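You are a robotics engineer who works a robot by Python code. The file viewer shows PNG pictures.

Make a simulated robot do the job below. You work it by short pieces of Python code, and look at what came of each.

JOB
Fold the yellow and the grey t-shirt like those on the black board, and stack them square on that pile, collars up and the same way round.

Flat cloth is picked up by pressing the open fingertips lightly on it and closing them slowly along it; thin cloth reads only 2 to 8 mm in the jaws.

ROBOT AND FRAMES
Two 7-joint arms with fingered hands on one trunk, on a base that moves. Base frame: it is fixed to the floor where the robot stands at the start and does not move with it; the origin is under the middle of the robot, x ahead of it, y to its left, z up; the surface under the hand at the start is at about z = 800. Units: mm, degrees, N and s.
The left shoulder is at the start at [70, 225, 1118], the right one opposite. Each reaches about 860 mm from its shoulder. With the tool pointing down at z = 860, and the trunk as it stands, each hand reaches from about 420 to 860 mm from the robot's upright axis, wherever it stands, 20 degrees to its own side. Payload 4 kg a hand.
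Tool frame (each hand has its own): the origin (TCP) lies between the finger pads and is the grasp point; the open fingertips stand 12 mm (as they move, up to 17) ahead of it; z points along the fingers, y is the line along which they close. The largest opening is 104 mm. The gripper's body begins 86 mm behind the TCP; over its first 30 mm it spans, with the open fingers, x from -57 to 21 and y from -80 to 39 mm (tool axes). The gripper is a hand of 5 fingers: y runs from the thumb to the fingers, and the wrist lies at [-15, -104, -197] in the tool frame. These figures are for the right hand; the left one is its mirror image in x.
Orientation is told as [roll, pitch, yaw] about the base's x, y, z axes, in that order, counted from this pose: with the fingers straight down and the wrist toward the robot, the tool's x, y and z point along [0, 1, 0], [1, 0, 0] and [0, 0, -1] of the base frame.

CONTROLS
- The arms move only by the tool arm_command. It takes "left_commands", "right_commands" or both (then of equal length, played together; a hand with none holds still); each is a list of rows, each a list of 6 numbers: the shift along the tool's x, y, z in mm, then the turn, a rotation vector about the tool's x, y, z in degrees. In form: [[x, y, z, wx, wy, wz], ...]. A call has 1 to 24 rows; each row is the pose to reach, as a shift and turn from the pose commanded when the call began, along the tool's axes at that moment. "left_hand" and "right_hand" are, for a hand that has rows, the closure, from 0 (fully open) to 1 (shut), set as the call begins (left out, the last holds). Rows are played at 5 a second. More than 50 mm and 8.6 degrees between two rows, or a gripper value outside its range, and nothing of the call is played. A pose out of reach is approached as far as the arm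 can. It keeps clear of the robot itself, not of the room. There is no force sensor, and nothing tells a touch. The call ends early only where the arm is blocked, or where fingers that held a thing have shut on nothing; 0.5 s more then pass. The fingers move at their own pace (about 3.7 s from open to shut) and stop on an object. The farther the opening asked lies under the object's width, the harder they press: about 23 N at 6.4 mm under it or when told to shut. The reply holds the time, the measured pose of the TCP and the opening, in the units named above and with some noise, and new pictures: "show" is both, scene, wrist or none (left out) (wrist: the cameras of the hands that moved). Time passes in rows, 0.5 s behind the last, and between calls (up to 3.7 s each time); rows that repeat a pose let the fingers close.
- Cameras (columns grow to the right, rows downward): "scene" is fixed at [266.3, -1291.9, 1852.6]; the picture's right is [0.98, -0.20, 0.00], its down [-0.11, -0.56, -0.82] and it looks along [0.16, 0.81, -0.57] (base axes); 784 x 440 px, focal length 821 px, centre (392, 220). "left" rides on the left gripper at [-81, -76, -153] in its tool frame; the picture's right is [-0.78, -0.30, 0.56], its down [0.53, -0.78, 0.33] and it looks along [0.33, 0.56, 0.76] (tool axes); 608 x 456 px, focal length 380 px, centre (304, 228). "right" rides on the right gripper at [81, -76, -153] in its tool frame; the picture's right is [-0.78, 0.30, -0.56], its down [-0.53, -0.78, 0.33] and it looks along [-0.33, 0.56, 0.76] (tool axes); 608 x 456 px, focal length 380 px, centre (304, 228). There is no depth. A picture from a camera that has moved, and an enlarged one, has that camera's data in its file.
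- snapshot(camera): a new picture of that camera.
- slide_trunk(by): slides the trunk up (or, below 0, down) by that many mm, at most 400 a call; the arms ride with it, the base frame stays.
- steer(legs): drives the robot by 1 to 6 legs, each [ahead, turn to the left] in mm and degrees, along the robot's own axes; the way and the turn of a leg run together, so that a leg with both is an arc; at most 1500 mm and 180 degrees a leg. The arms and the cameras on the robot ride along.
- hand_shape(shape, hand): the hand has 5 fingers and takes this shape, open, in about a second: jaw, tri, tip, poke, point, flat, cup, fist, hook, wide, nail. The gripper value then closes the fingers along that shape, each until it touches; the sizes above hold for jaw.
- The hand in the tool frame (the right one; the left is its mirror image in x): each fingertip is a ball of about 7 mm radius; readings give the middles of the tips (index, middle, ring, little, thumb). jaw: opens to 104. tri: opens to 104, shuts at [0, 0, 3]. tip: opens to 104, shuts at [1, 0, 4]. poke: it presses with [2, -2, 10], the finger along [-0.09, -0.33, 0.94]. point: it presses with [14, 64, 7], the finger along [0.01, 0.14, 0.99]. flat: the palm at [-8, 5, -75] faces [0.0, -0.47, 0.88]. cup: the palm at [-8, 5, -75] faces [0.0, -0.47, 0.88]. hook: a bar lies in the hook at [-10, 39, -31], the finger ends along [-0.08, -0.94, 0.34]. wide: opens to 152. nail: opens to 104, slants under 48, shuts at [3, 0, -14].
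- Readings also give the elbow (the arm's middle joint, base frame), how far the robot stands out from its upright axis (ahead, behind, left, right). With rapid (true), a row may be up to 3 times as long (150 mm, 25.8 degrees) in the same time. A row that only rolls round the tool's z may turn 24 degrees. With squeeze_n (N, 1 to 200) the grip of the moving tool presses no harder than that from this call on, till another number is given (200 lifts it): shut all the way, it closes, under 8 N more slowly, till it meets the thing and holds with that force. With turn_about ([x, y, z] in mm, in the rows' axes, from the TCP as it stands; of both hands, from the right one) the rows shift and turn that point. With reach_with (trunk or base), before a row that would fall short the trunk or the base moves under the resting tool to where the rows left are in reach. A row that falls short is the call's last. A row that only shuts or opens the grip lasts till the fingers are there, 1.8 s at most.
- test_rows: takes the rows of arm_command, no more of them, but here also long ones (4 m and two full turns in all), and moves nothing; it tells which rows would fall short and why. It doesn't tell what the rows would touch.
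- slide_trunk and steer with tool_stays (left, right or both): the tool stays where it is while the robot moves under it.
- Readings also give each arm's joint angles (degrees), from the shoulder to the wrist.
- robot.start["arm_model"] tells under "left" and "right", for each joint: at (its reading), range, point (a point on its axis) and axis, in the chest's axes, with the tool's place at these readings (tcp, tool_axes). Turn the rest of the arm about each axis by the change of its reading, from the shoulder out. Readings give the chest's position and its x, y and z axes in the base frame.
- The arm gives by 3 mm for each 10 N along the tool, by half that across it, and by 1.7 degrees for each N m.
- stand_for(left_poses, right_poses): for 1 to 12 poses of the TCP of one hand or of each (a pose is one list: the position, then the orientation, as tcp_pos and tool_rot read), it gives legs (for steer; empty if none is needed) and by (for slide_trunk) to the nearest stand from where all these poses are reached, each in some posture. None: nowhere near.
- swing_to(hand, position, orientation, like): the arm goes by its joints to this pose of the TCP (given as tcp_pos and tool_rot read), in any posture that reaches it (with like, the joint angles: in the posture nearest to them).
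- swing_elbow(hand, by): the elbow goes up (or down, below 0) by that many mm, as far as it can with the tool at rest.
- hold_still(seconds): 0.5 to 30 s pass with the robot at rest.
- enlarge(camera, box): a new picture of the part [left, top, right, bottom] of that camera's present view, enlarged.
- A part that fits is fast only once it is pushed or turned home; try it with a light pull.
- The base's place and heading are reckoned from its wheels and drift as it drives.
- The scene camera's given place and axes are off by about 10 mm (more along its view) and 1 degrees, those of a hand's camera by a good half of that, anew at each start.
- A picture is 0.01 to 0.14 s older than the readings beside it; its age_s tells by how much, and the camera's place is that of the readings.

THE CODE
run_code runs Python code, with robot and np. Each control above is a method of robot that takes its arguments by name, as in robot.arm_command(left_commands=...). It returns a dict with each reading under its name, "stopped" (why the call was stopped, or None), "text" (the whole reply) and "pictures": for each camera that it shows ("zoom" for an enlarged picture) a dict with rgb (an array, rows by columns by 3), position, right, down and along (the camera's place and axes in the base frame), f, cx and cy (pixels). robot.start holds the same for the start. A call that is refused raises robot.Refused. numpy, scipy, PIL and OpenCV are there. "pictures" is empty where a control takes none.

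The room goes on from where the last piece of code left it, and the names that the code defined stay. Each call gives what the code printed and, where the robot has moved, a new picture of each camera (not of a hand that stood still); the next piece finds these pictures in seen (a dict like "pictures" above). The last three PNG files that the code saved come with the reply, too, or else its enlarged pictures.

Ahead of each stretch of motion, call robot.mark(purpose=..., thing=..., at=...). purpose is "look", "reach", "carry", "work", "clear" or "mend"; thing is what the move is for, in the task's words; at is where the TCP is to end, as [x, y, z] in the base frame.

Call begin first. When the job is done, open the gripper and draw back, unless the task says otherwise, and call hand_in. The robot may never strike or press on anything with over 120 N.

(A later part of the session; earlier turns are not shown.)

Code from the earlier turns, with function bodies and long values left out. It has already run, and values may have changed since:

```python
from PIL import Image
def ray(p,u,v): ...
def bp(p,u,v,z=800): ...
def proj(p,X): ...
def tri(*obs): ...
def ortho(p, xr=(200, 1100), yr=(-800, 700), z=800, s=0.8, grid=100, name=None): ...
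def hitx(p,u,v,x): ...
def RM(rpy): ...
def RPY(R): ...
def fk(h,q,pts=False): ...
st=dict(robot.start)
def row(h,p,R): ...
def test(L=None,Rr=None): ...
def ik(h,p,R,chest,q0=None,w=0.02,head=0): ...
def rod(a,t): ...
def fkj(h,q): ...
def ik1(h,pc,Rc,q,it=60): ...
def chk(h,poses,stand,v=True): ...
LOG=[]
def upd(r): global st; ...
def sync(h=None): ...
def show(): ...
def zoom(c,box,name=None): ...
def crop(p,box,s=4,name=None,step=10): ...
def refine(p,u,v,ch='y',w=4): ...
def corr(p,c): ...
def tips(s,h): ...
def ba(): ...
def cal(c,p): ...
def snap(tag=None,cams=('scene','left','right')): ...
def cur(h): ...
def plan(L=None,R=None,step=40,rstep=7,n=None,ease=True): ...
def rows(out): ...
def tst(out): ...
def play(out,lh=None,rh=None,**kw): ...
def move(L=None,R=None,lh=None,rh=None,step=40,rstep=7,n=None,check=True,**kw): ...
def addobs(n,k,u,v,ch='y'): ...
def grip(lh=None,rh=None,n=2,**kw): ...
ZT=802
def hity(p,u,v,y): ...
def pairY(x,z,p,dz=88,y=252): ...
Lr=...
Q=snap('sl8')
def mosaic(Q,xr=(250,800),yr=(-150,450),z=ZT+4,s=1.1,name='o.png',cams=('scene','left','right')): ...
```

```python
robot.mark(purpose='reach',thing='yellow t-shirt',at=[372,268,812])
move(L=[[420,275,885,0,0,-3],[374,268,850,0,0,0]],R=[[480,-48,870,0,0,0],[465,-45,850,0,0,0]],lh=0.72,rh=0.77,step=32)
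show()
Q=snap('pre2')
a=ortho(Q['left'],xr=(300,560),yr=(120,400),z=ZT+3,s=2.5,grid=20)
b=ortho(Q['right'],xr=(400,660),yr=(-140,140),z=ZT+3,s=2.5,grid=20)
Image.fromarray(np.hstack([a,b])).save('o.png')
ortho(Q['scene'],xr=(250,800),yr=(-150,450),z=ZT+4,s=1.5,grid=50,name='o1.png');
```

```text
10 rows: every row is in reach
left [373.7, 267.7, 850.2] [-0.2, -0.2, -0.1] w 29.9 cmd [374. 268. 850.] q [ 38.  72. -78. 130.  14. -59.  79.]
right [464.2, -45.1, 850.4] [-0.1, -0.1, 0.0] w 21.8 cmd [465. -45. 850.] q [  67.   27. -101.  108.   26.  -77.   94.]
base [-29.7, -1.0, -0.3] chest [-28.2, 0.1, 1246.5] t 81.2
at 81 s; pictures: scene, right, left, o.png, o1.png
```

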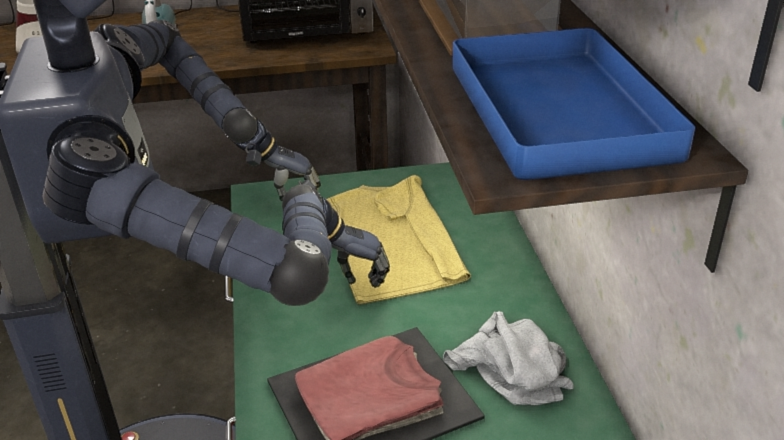

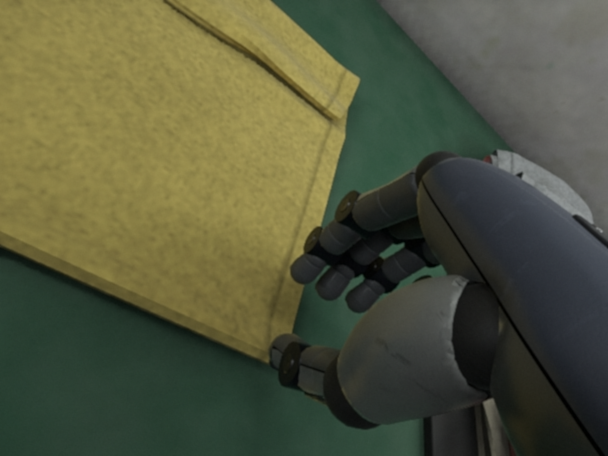

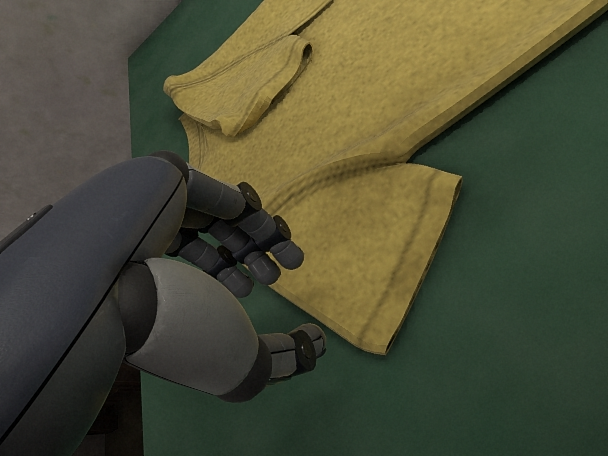

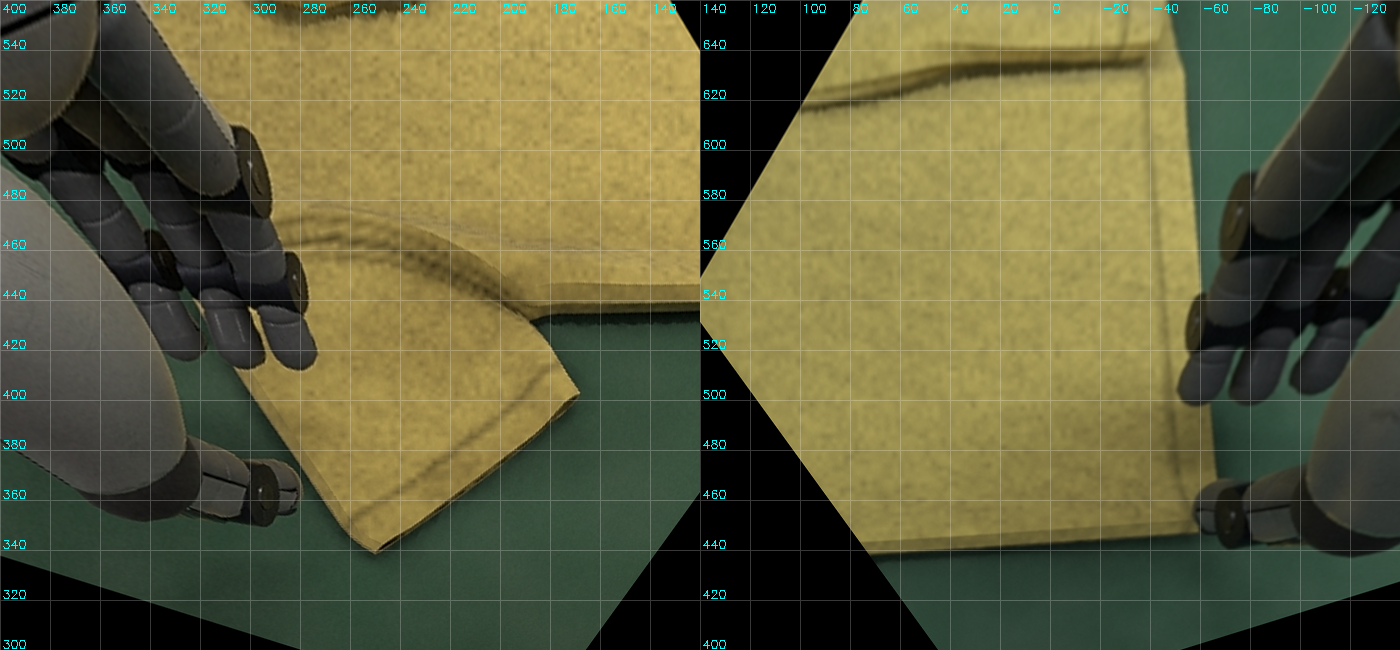

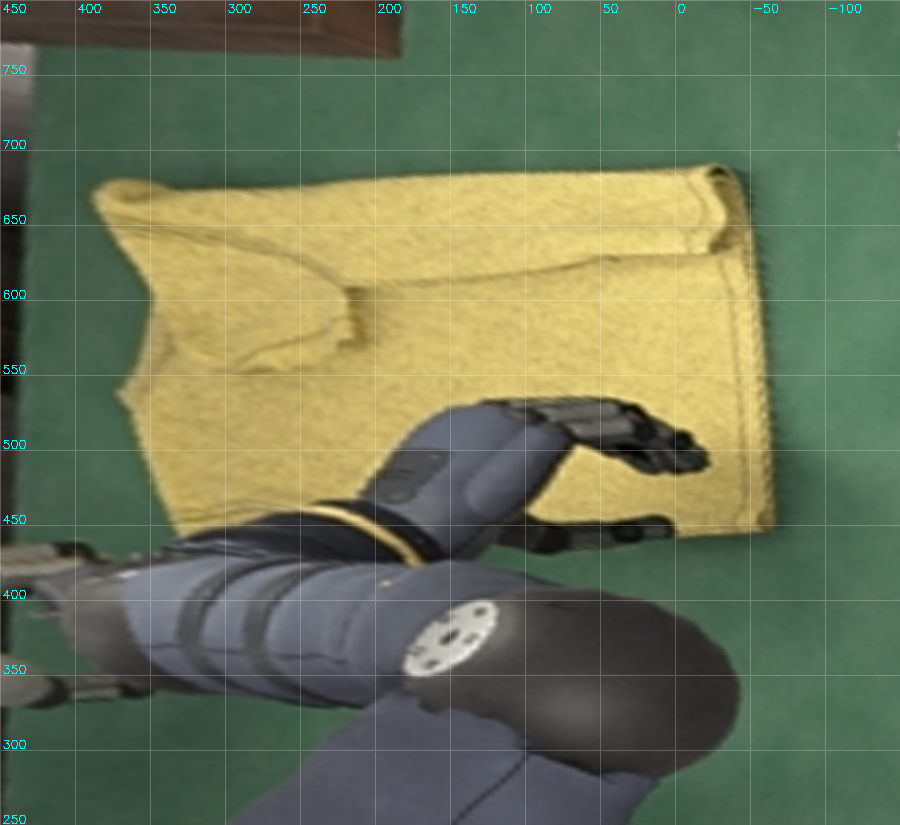

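```python
move(L=[[365,250,825,0,0,0],[365,250,811,0,0,0]],R=[[466,-45,825,0,0,0],[466,-45,811,0,0,0]],step=14,check=False)
print(st['left_tcp_pos'],st['right_tcp_pos'])
Lr=[[365+min(14,3.5*(i+1)),250,811,0,0,0] for i in range(8)]
Rr=[[466+min(10,3.5*(i+1)),-45,811,0,0,0] for i in range(8)]
play({'left':np.array(Lr,float),'right':np.array(Rr,float)},1,1,squeeze_n=12)
show()
a=zoom('left',[220,220,420,370]);b=zoom('right',[200,220,400,370])
Image.fromarray(np.hstack([a['rgb'],b['rgb']])).save('t.png')
Q=snap('g2')
ortho(Q['scene'],xr=(250,800),yr=(-150,450),z=ZT+4,s=1.5,grid=50,name='o1.png');
```

```text
[365.1, 249.6, 813.0] [465.9, -44.7, 812.8]
left [378.8, 248.9, 814.0] [-0.2, -0.3, -0.2] w 0.0 cmd [379. 250. 811.] q [ 35.  66. -79. 124.   9. -59.  81.]
right [475.1, -44.5, 813.5] [-0.1, -0.2, 0.0] w 0.0 cmd [476. -45. 811.] q [  64.   25. -102.  101.   22.  -72.   95.]
base [-29.7, -1.0, -0.3] chest [-29.4, -0.1, 1246.7] t 85.0
at 85 s; pictures: scene, right, left, t.png, o1.png
```

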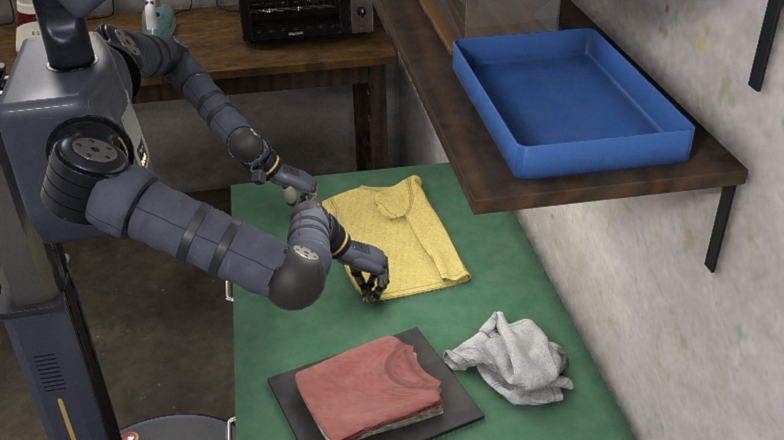

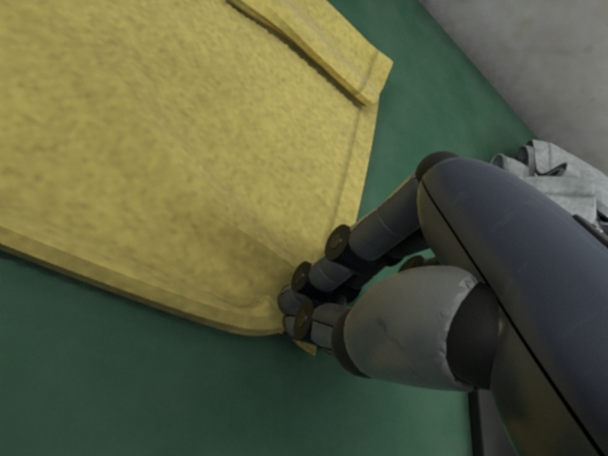

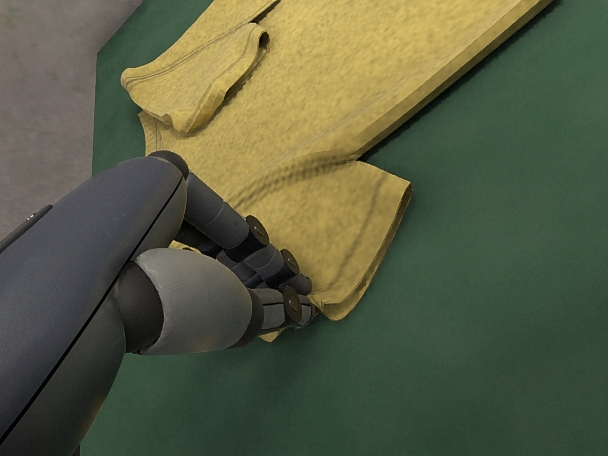

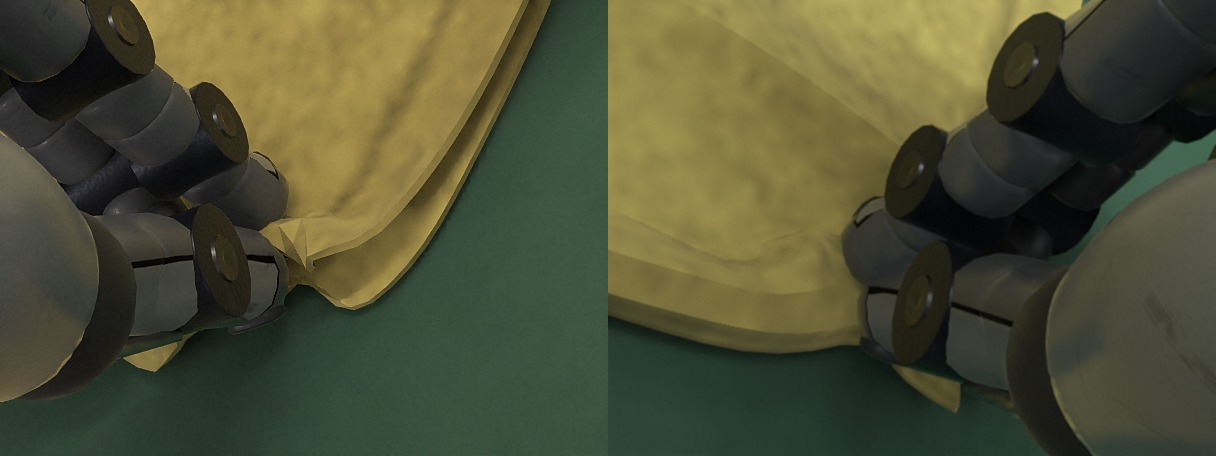

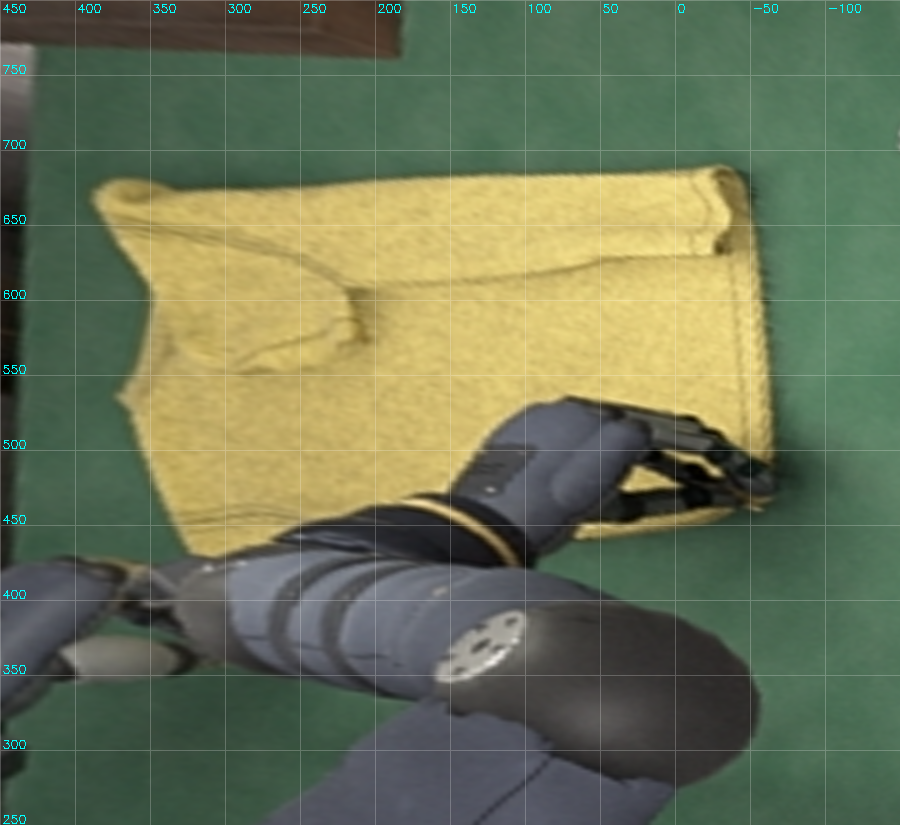

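```python
robot.mark(purpose='work',thing='yellow t-shirt',at=[619,258,826])
move(L=[[385,250,850,0,0,0],[430,252,905,0,0,0],[500,254,928,0,0,0]],R=[[477,-45,828,0,0,0],[488,-44,848,0,0,0],[510,-44,856,0,0,0]],step=16)
show()
Q=snap('f2a')
zoom('scene',[300,160,490,310],'z1.png');
```

```text
14 rows: every row is in reach
left [499.9, 254.2, 928.5] [-0.2, -0.1, -0.1] w 0.0 cmd [500. 254. 928.] q [ 56.  61. -72. 116.  39. -65.  61.]
right [510.0, -43.7, 856.0] [-0.1, 0.0, -0.1] w 0.0 cmd [510. -44. 856.] q [ 69.  25. -99.  99.  30. -72.  89.]
base [-29.7, -1.0, -0.3] chest [-28.0, 0.1, 1247.2] t 88.4
at 88 s; pictures: scene, right, left, z1.png
```

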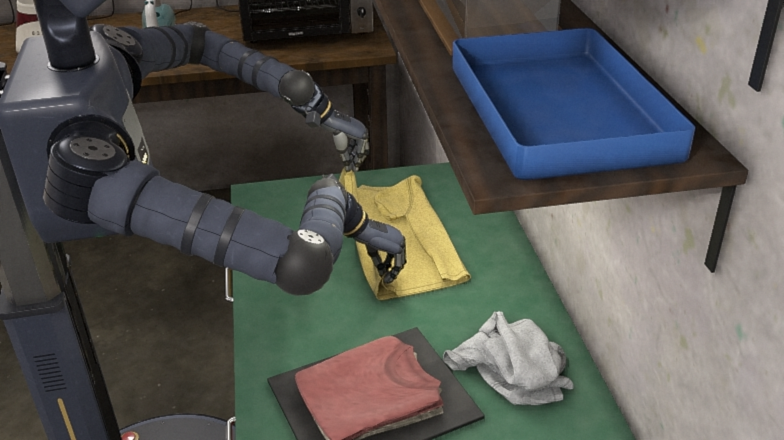

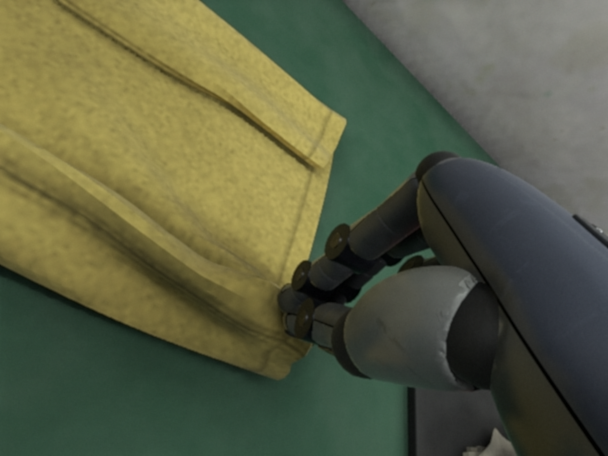

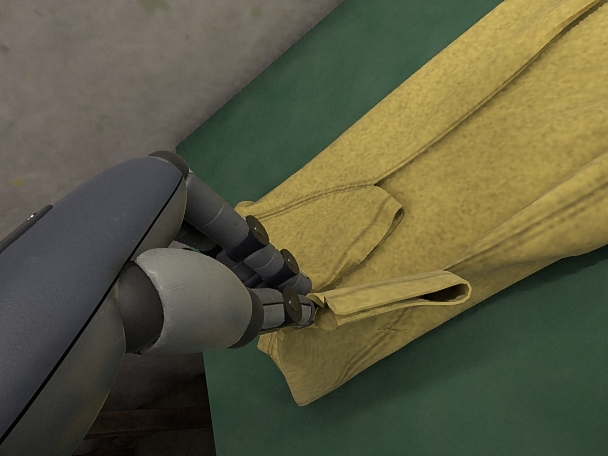

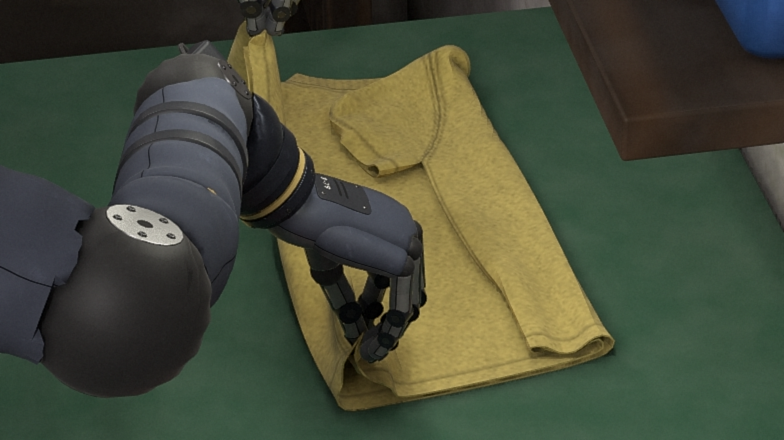

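```python
move(L=[[560,256,905,0,0,0],[600,257,865,0,0,0],[619,258,830,0,0,0]],R=[[530,-44,850,0,0,0],[542,-44,836,0,0,0],[548,-44,824,0,0,0]],step=14)
show()
Q=snap('f2b')
zoom('scene',[330,160,490,310],'z1.png');
mosaic(Q,xr=(420,760),yr=(-120,420),z=ZT+8,s=1.3,cams=('left','right'))
ortho(Q['scene'],xr=(420,760),yr=(-150,450),z=ZT+8,s=1.5,grid=50,name='o1.png');
```

```text
14 rows: every row is in reach
left [618.7, 258.2, 830.6] [-0.2, -0.1, -0.2] w 0.0 cmd [619. 258. 830.] q [ 55.  42. -74.  78.  40. -48.  48.]
right [547.3, -44.0, 824.7] [-0.1, -0.1, 0.0] w 0.0 cmd [548. -44. 824.] q [  68.   22. -100.   88.   30.  -64.   86.]
base [-29.7, -1.0, -0.3] chest [-28.2, 0.1, 1248.2] t 92.5
at 93 s; pictures: scene, right, left, z1.png, o.png, o1.png
```

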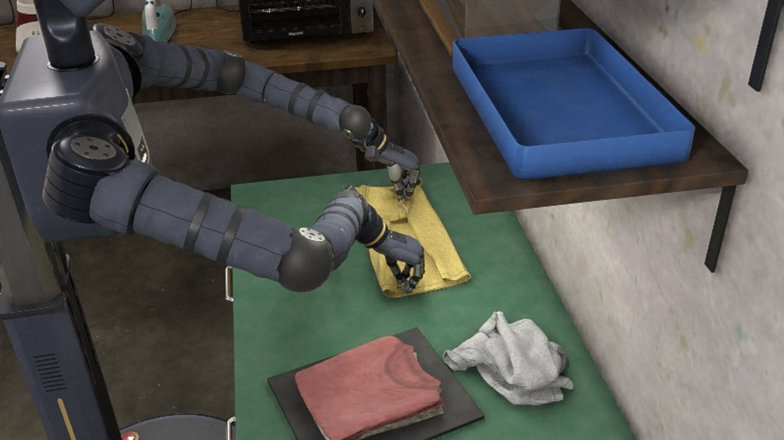

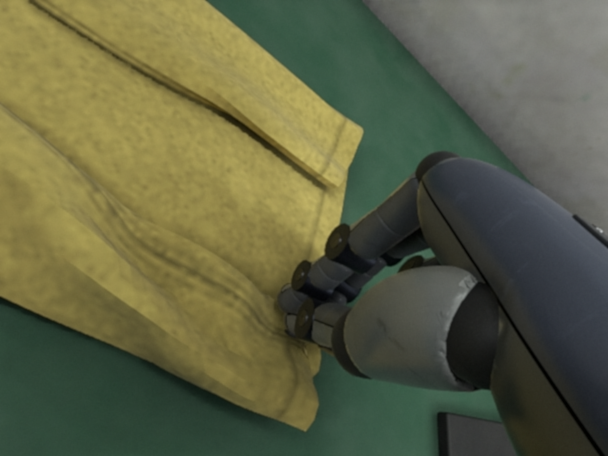

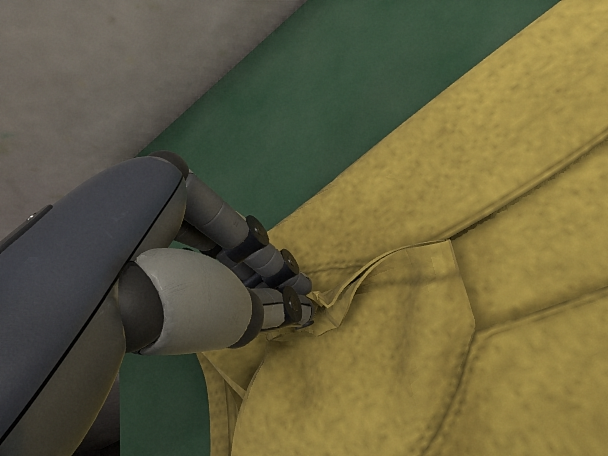

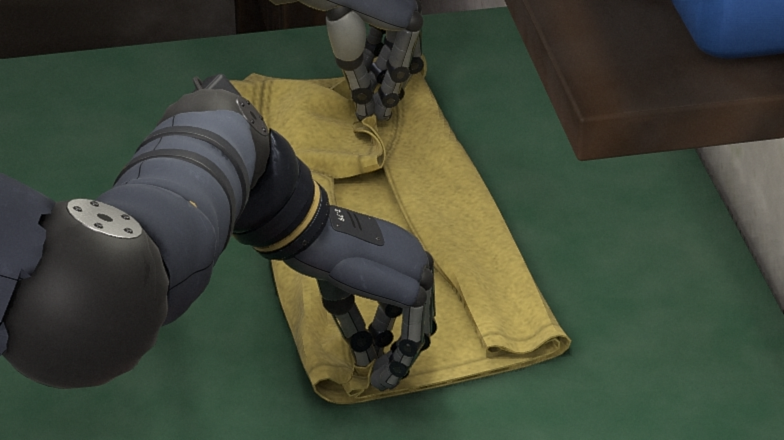

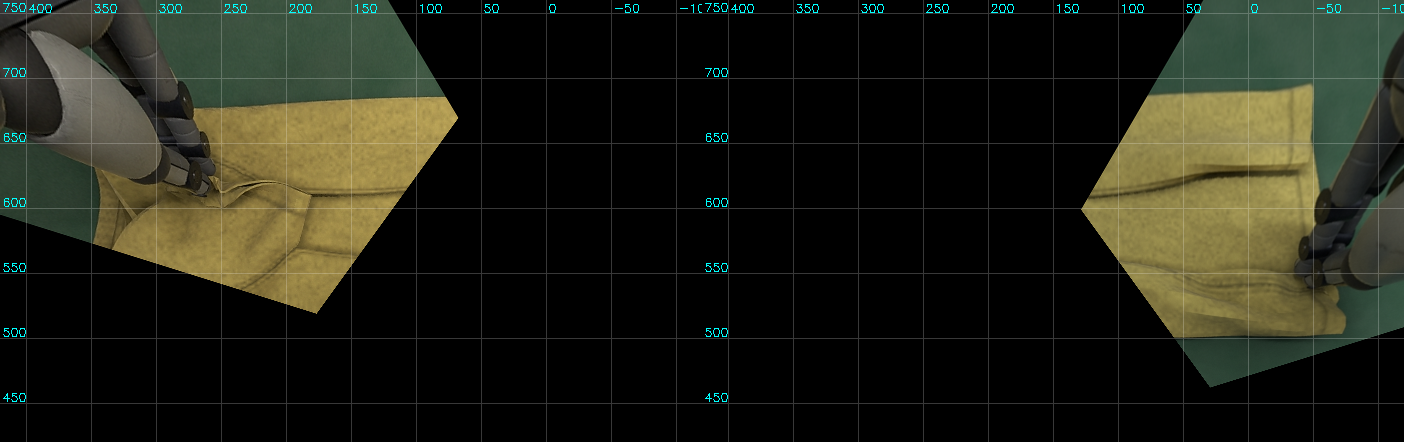

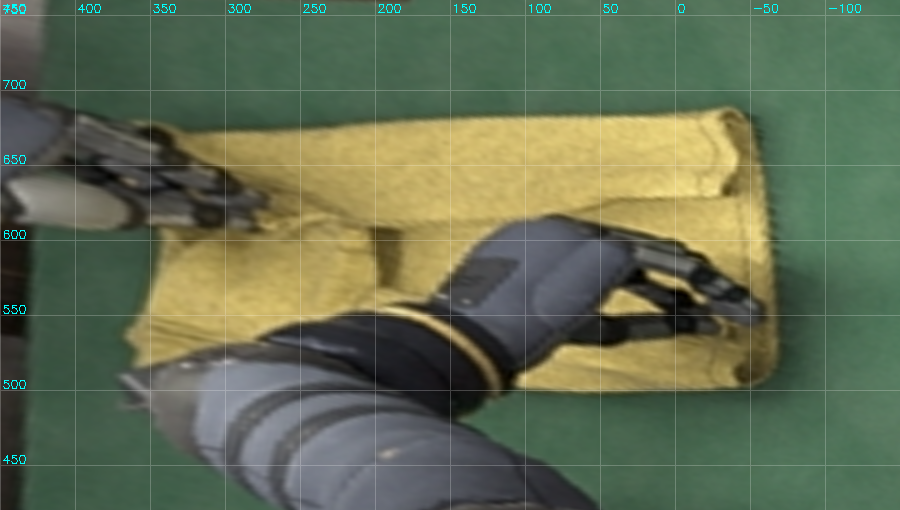

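```python
move(L=[[624,258,825,0,0,0]],R=[[561,-43,821,0,0,0]],step=6,check=False)
robot.mark(purpose='clear',thing='yellow t-shirt',at=[660,258,880])
dx=[2,5,8,11,14,19,25,32,39,44]
Lr=[[624+d,258,825,0,0,0] for d in dx]+[[668,258,845,0,0,0],[655,250,880,0,0,0],[630,235,905,0,0,0]]
Rr=[[561+d*0.9,-43,821,0,0,0] for d in dx]+[[601,-43,842,0,0,0],[585,-60,875,0,0,0],[560,-85,900,0,0,0]]
o={'left':np.array(Lr,float),'right':np.array(Rr,float)}
if tst(o): play(o,0.7,0.7)
show()
Q=snap('f2c')
zoom('scene',[330,160,490,310],'z1.png');
mosaic(Q,xr=(420,760),yr=(-120,420),z=ZT+8,s=1.3,cams=('left','right'))
ortho(Q['scene'],xr=(420,760),yr=(-150,450),z=ZT+8,s=1.5,grid=50,name='o1.png');
```

```text
13 rows: every row is in reach
left [628.8, 233.4, 906.4] [0.1, 0.0, -0.1] w 31.3 cmd [630. 235. 905.] q [ 62.  42. -72.  84.  43. -59.  48.]
right [559.0, -85.6, 900.3] [-0.1, -0.1, 0.0] w 30.3 cmd [560. -85. 900.] q [ 75.  30. -97.  96.  38. -67.  81.]
base [-29.7, -1.0, -0.3] chest [-27.9, 0.2, 1247.4] t 101.1
at 101 s; pictures: scene, right, left, z1.png, o.png, o1.png
```

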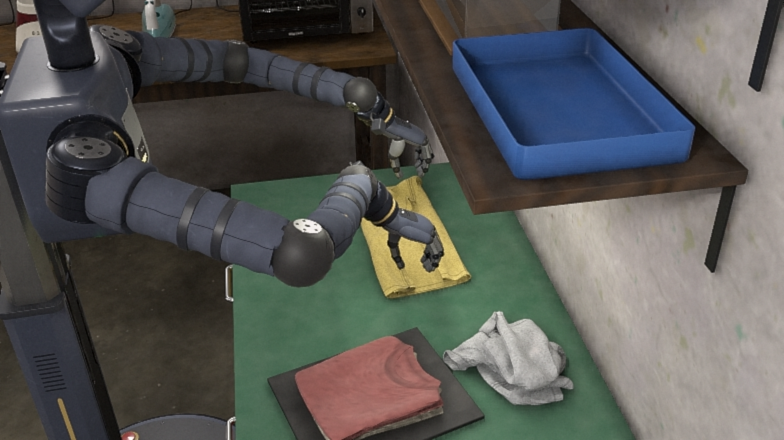

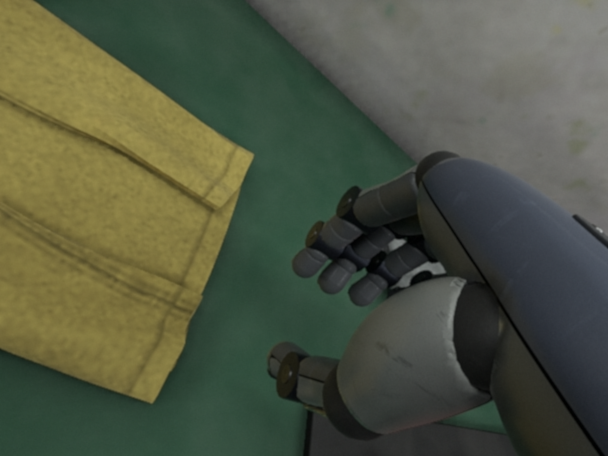

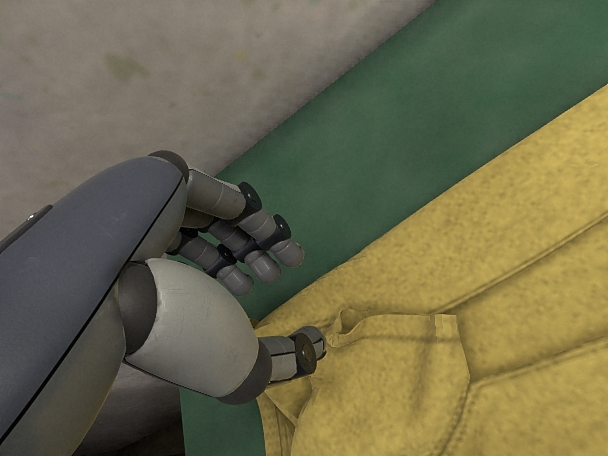

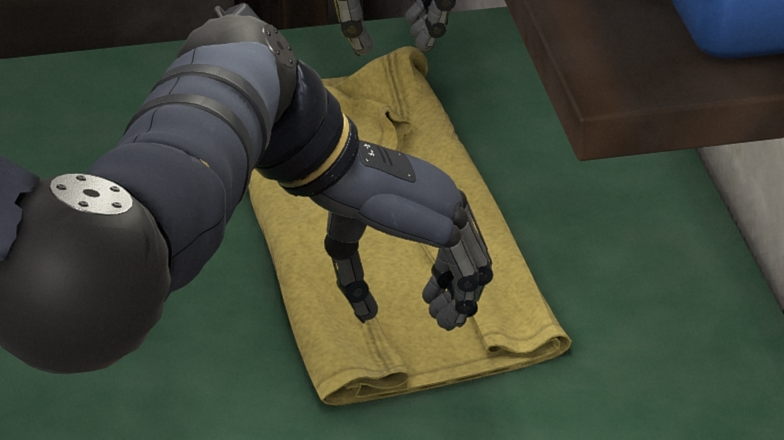

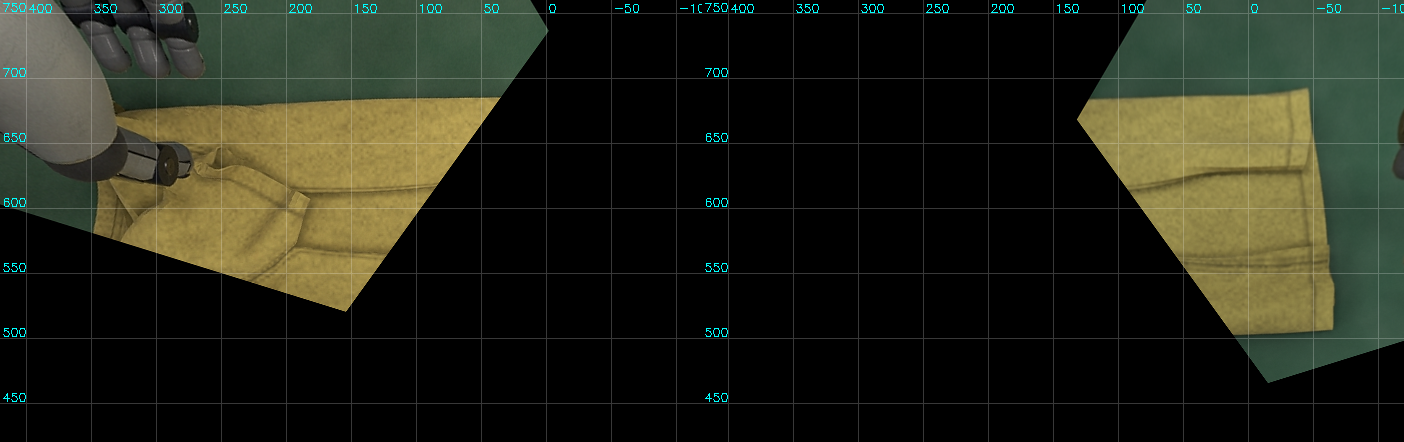

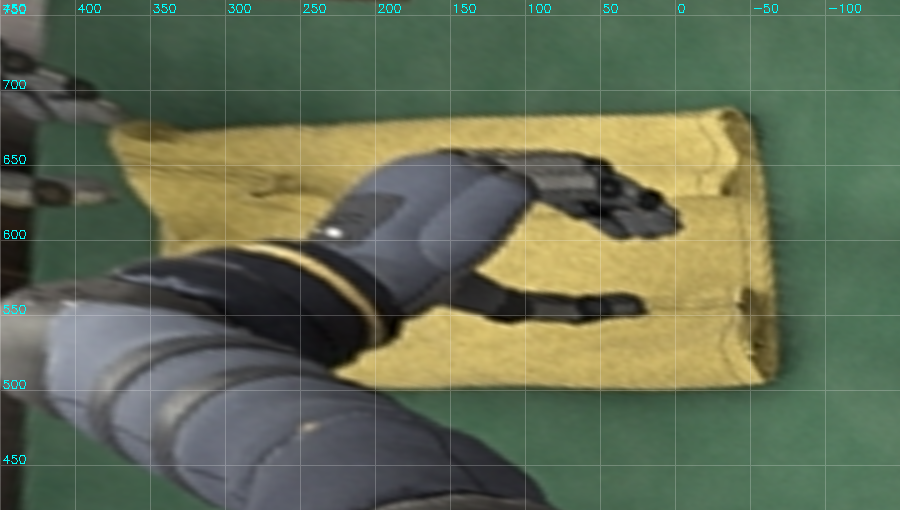

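```python
zS=cal('scene',zoom('scene',[370,165,440,210],'z0.png'))
zL=cal('left',zoom('left',[230,280,470,456],'z1.png'))
p=[l for l in LOG if l[0]=='pre2'][0][1]
crop(p['left'],[130,0,340,190],4,'z2.png');
```

```text
at 101 s; pictures: z0.png, z1.png, z2.png
```

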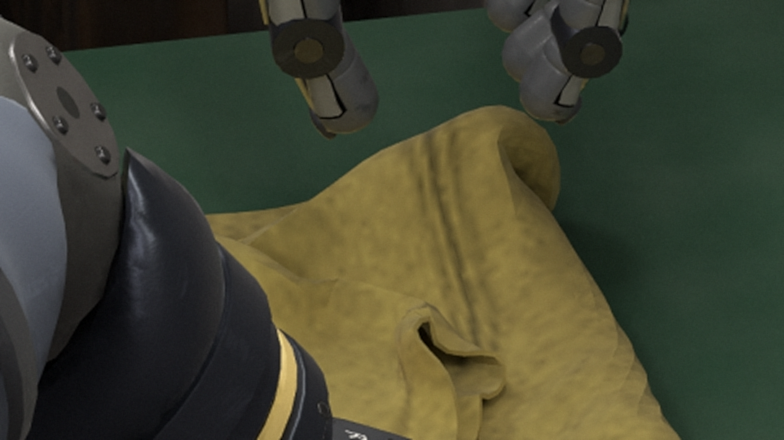

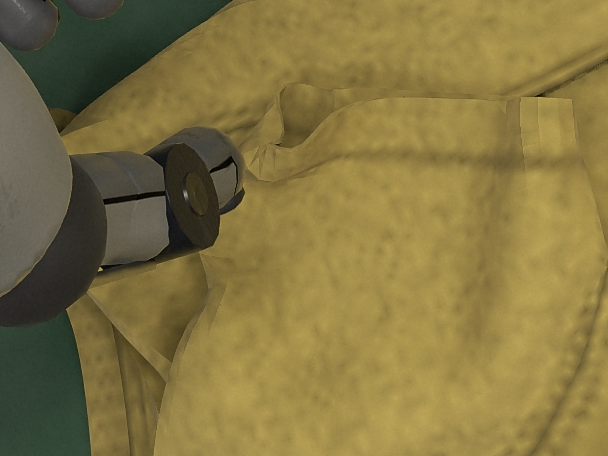

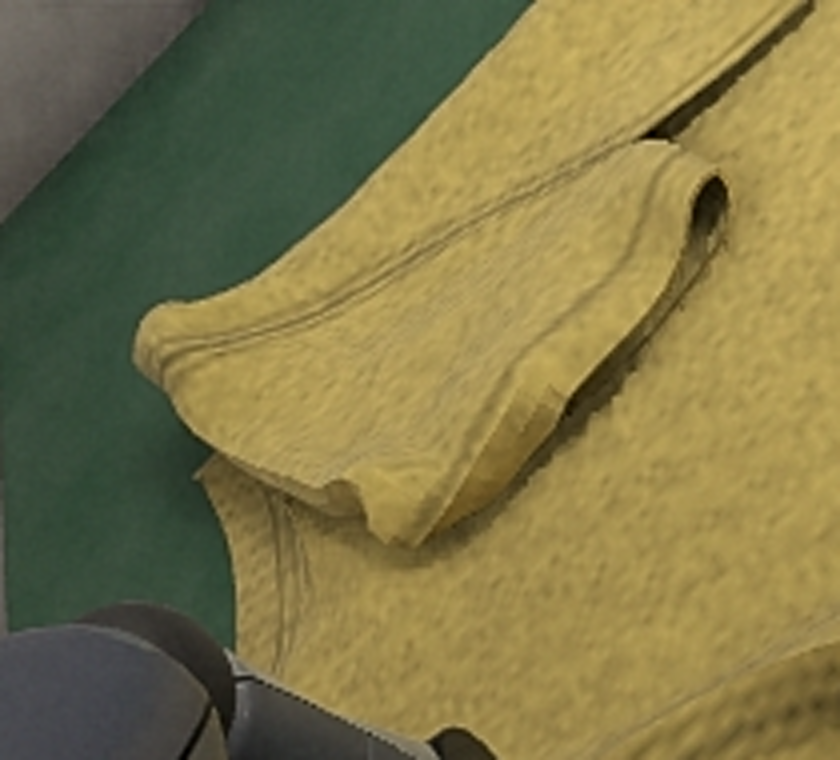

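```python
robot.mark(purpose='mend',thing='yellow t-shirt collar',at=[617,380,812])
move(L=[[618,330,880,0,0,0],[614,347,850,0,0,0]],R=[[635,25,870,0,0,0],[642,40,830,0,0,0]],lh=0.88,rh=0.8,step=25)
Q=snap('c0')
a=ortho(Q['left'],xr=(500,720),yr=(220,420),z=ZT+2,s=3,grid=20,name='o.png')
zoom('left',[200,220,440,400],'z1.png');show()
```

```text
10 rows: every row is in reach
left [613.5, 346.7, 850.5] [0.1, 0.0, -0.1] w 12.1 cmd [614. 347. 850.] q [ 56.  51. -72.  77.  50. -44.  36.]
right [641.9, 40.6, 830.2] [-0.1, -0.2, 0.0] w 20.7 cmd [642.  40. 830.] q [ 69.  -1. -96.  50.  40. -55.  71.]
base [-29.7, -1.0, -0.3] chest [-28.0, 0.3, 1247.3] t 104.3
at 104 s; pictures: scene, right, left, o.png, z1.png
```

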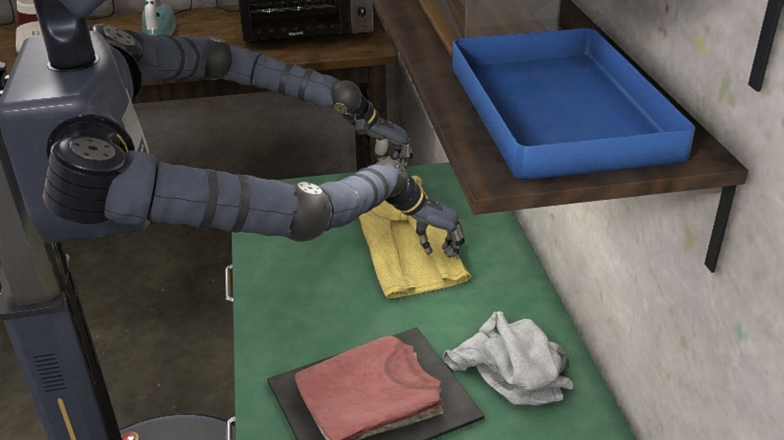

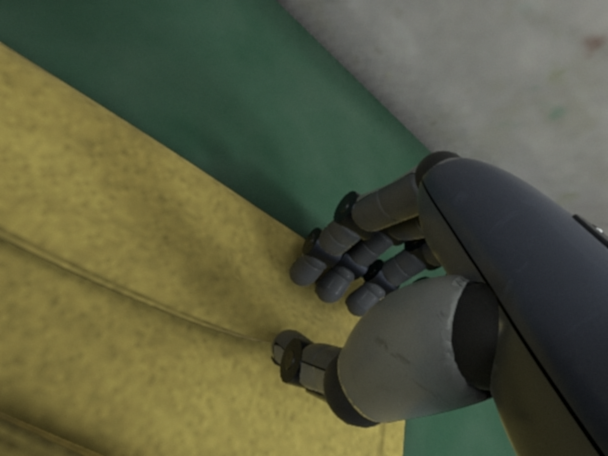

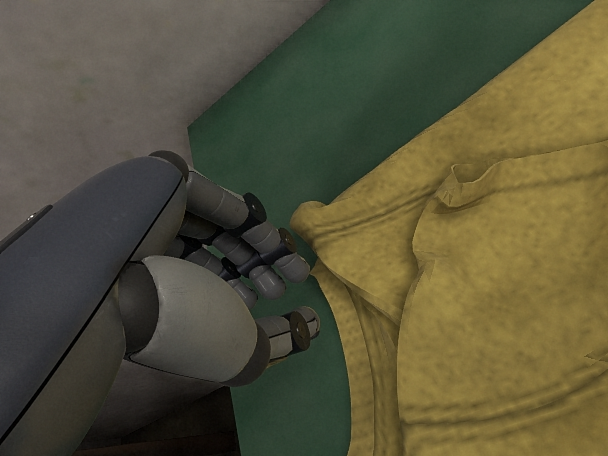

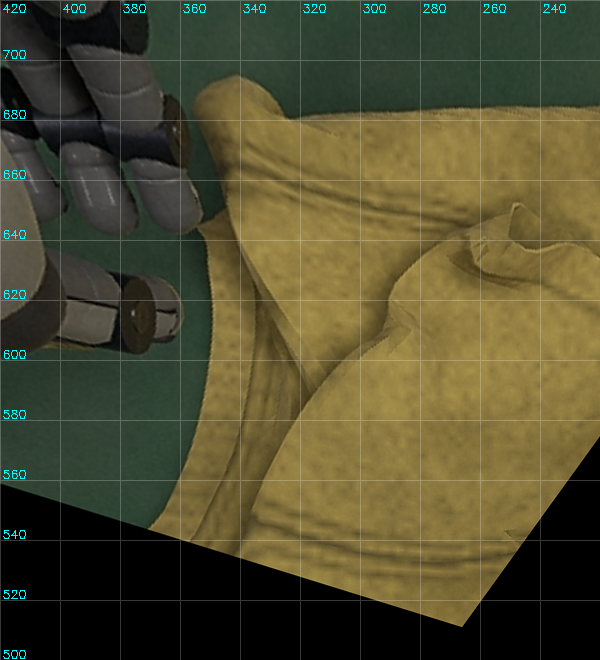

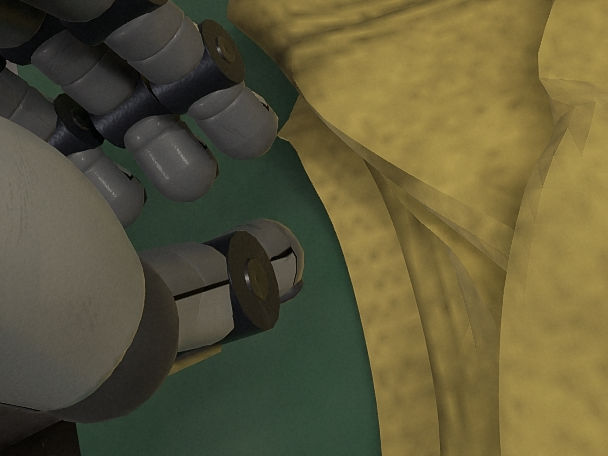

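```python
move(L=[[614,346,825,0,0,0],[614,346,811,0,0,0]],R=[[642,40,818,0,0,0],[642,40,810,0,0,0]],step=14,check=False)
print(st['left_tcp_pos'],st['right_tcp_pos'])
move(L=[[616,376,811,0,0,0]],step=5,check=False)
print(st['left_tcp_pos'],st['right_tcp_pos'])
Q=snap('c1')
a=ortho(Q['left'],xr=(500,720),yr=(220,420),z=ZT+2,s=3,grid=20,name='o.png')
zoom('left',[200,180,500,405],'z1.png');
```

```text
[613.1, 345.3, 812.8] [642.4, 39.7, 815.1]
[615.6, 374.9, 812.9] [642.1, 39.8, 814.7]
at 109 s; pictures: scene, right, left, o.png, z1.png
```

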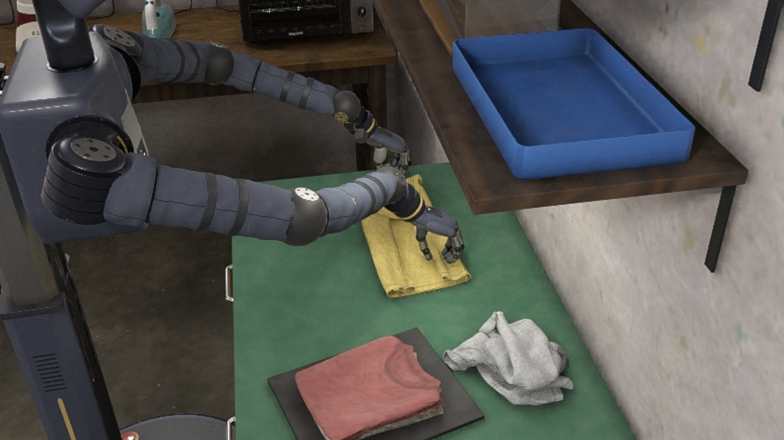

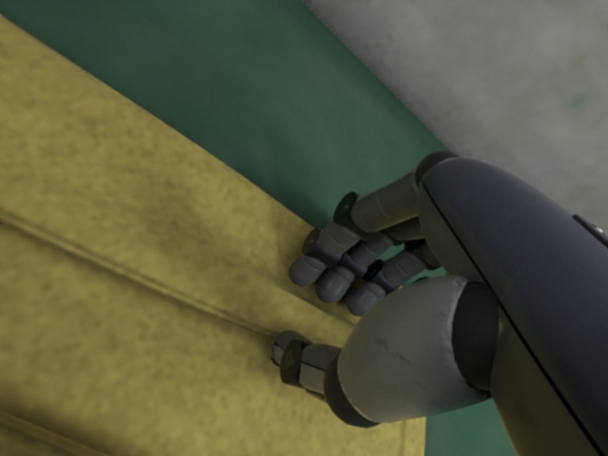

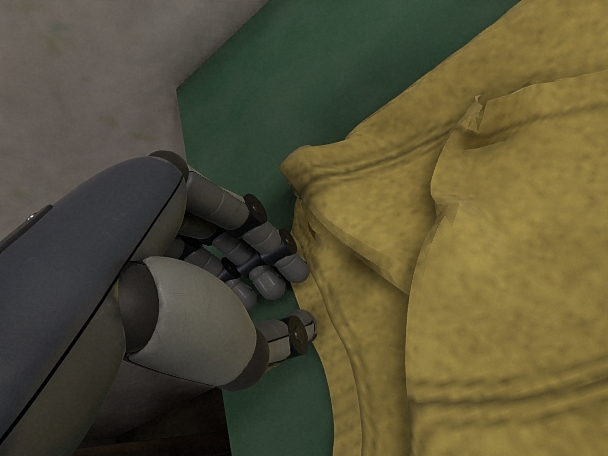

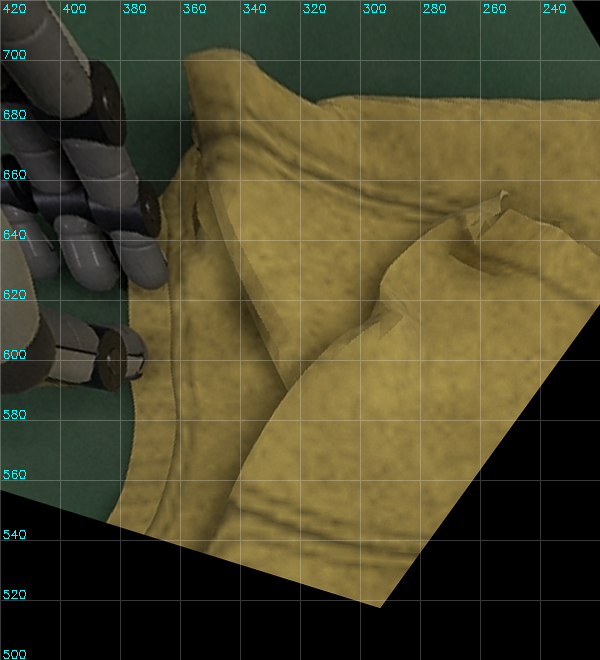

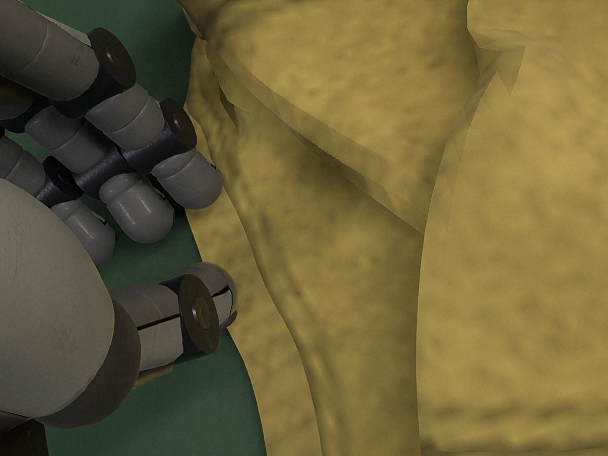

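```python
move(L=[[617,392,811,0,0,0]],step=5,check=False)
print(st['left_tcp_pos'])
move(L=[[617,392,825,0,0,0],[635,372,865,0,0,0]],step=20,check=False)
Q=snap('c2')
a=ortho(Q['left'],xr=(500,720),yr=(220,440),z=ZT+2,s=3,grid=20,name='o.png')
zoom('left',[200,180,500,405],'z1.png');zoom('scene',[370,155,440,200],'z0.png');
```

```text
[616.1, 390.5, 812.9]
at 112 s; pictures: scene, left, o.png, z1.png, z0.png
```

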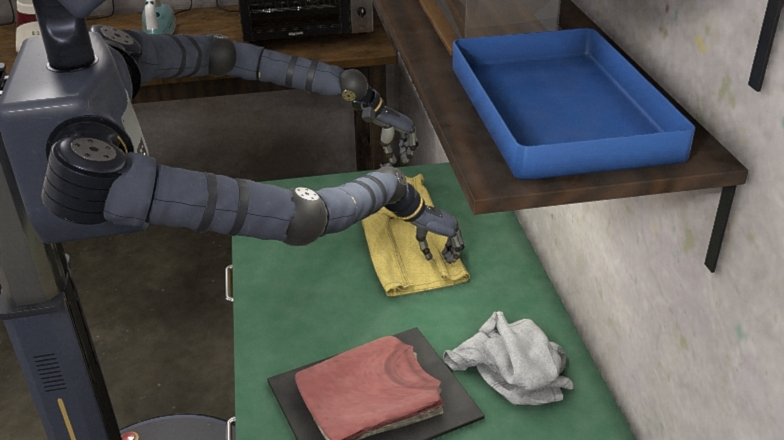

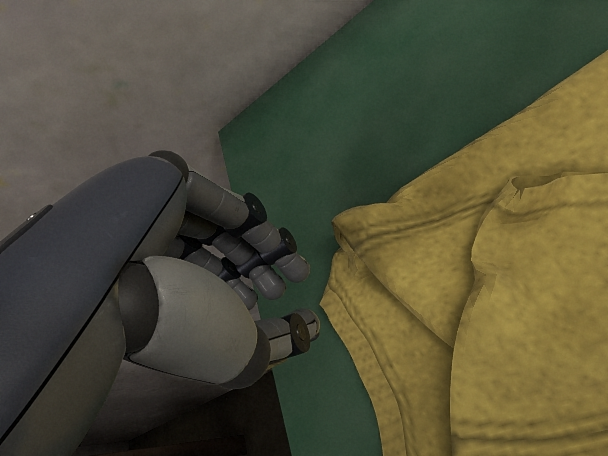

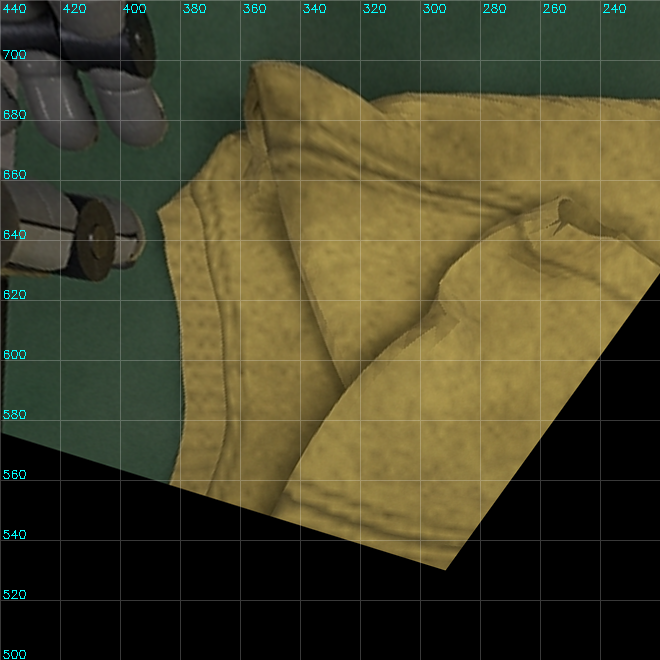

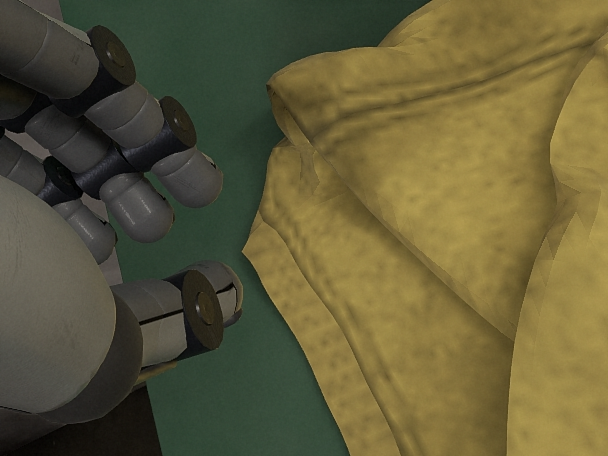

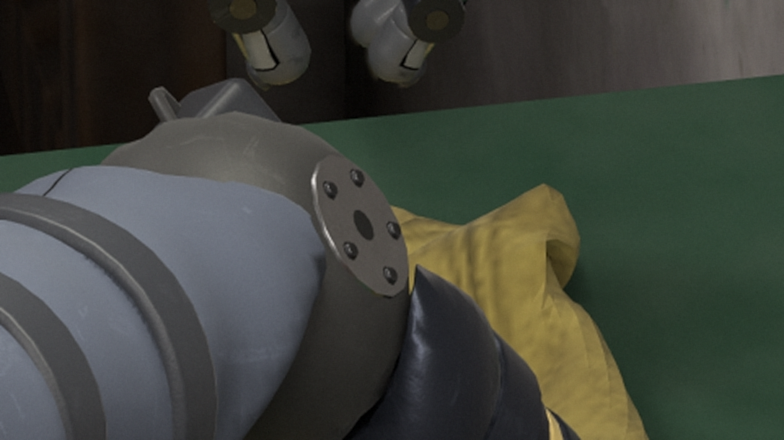

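```python
zL=cal('left',zoom('left',[200,180,500,405]));zS=cal('scene',zoom('scene',[370,155,440,200]))
print(tri((zL,268,82),(zS,546,183)))
robot.mark(purpose='mend',thing='yellow t-shirt shoulder',at=[659,345,816])
move(L=[[655,325,865,0,0,0],[659,322,845,0,0,0],[659,332,824,0,0,0],[659,342,816,0,0,0]],step=10)
print(st['left_tcp_pos'])
zoom('left',[200,180,500,405],'z1.png')
move(L=[[659,342,835,0,0,0],[635,330,875,0,0,0]],step=20,check=False)
Q=snap('c3')
a=ortho(Q['left'],xr=(500,720),yr=(220,440),z=ZT+2,s=3,grid=20,name='o.png')
zoom('scene',[370,155,440,200],'z0.png');
```

```text
(array([677.9, 345.9, 832.3]), [0.9, 0.9])
13 rows: every row is in reach
[658.2, 341.5, 817.0]
at 117 s; pictures: scene, left, z1.png, o.png, z0.png
```

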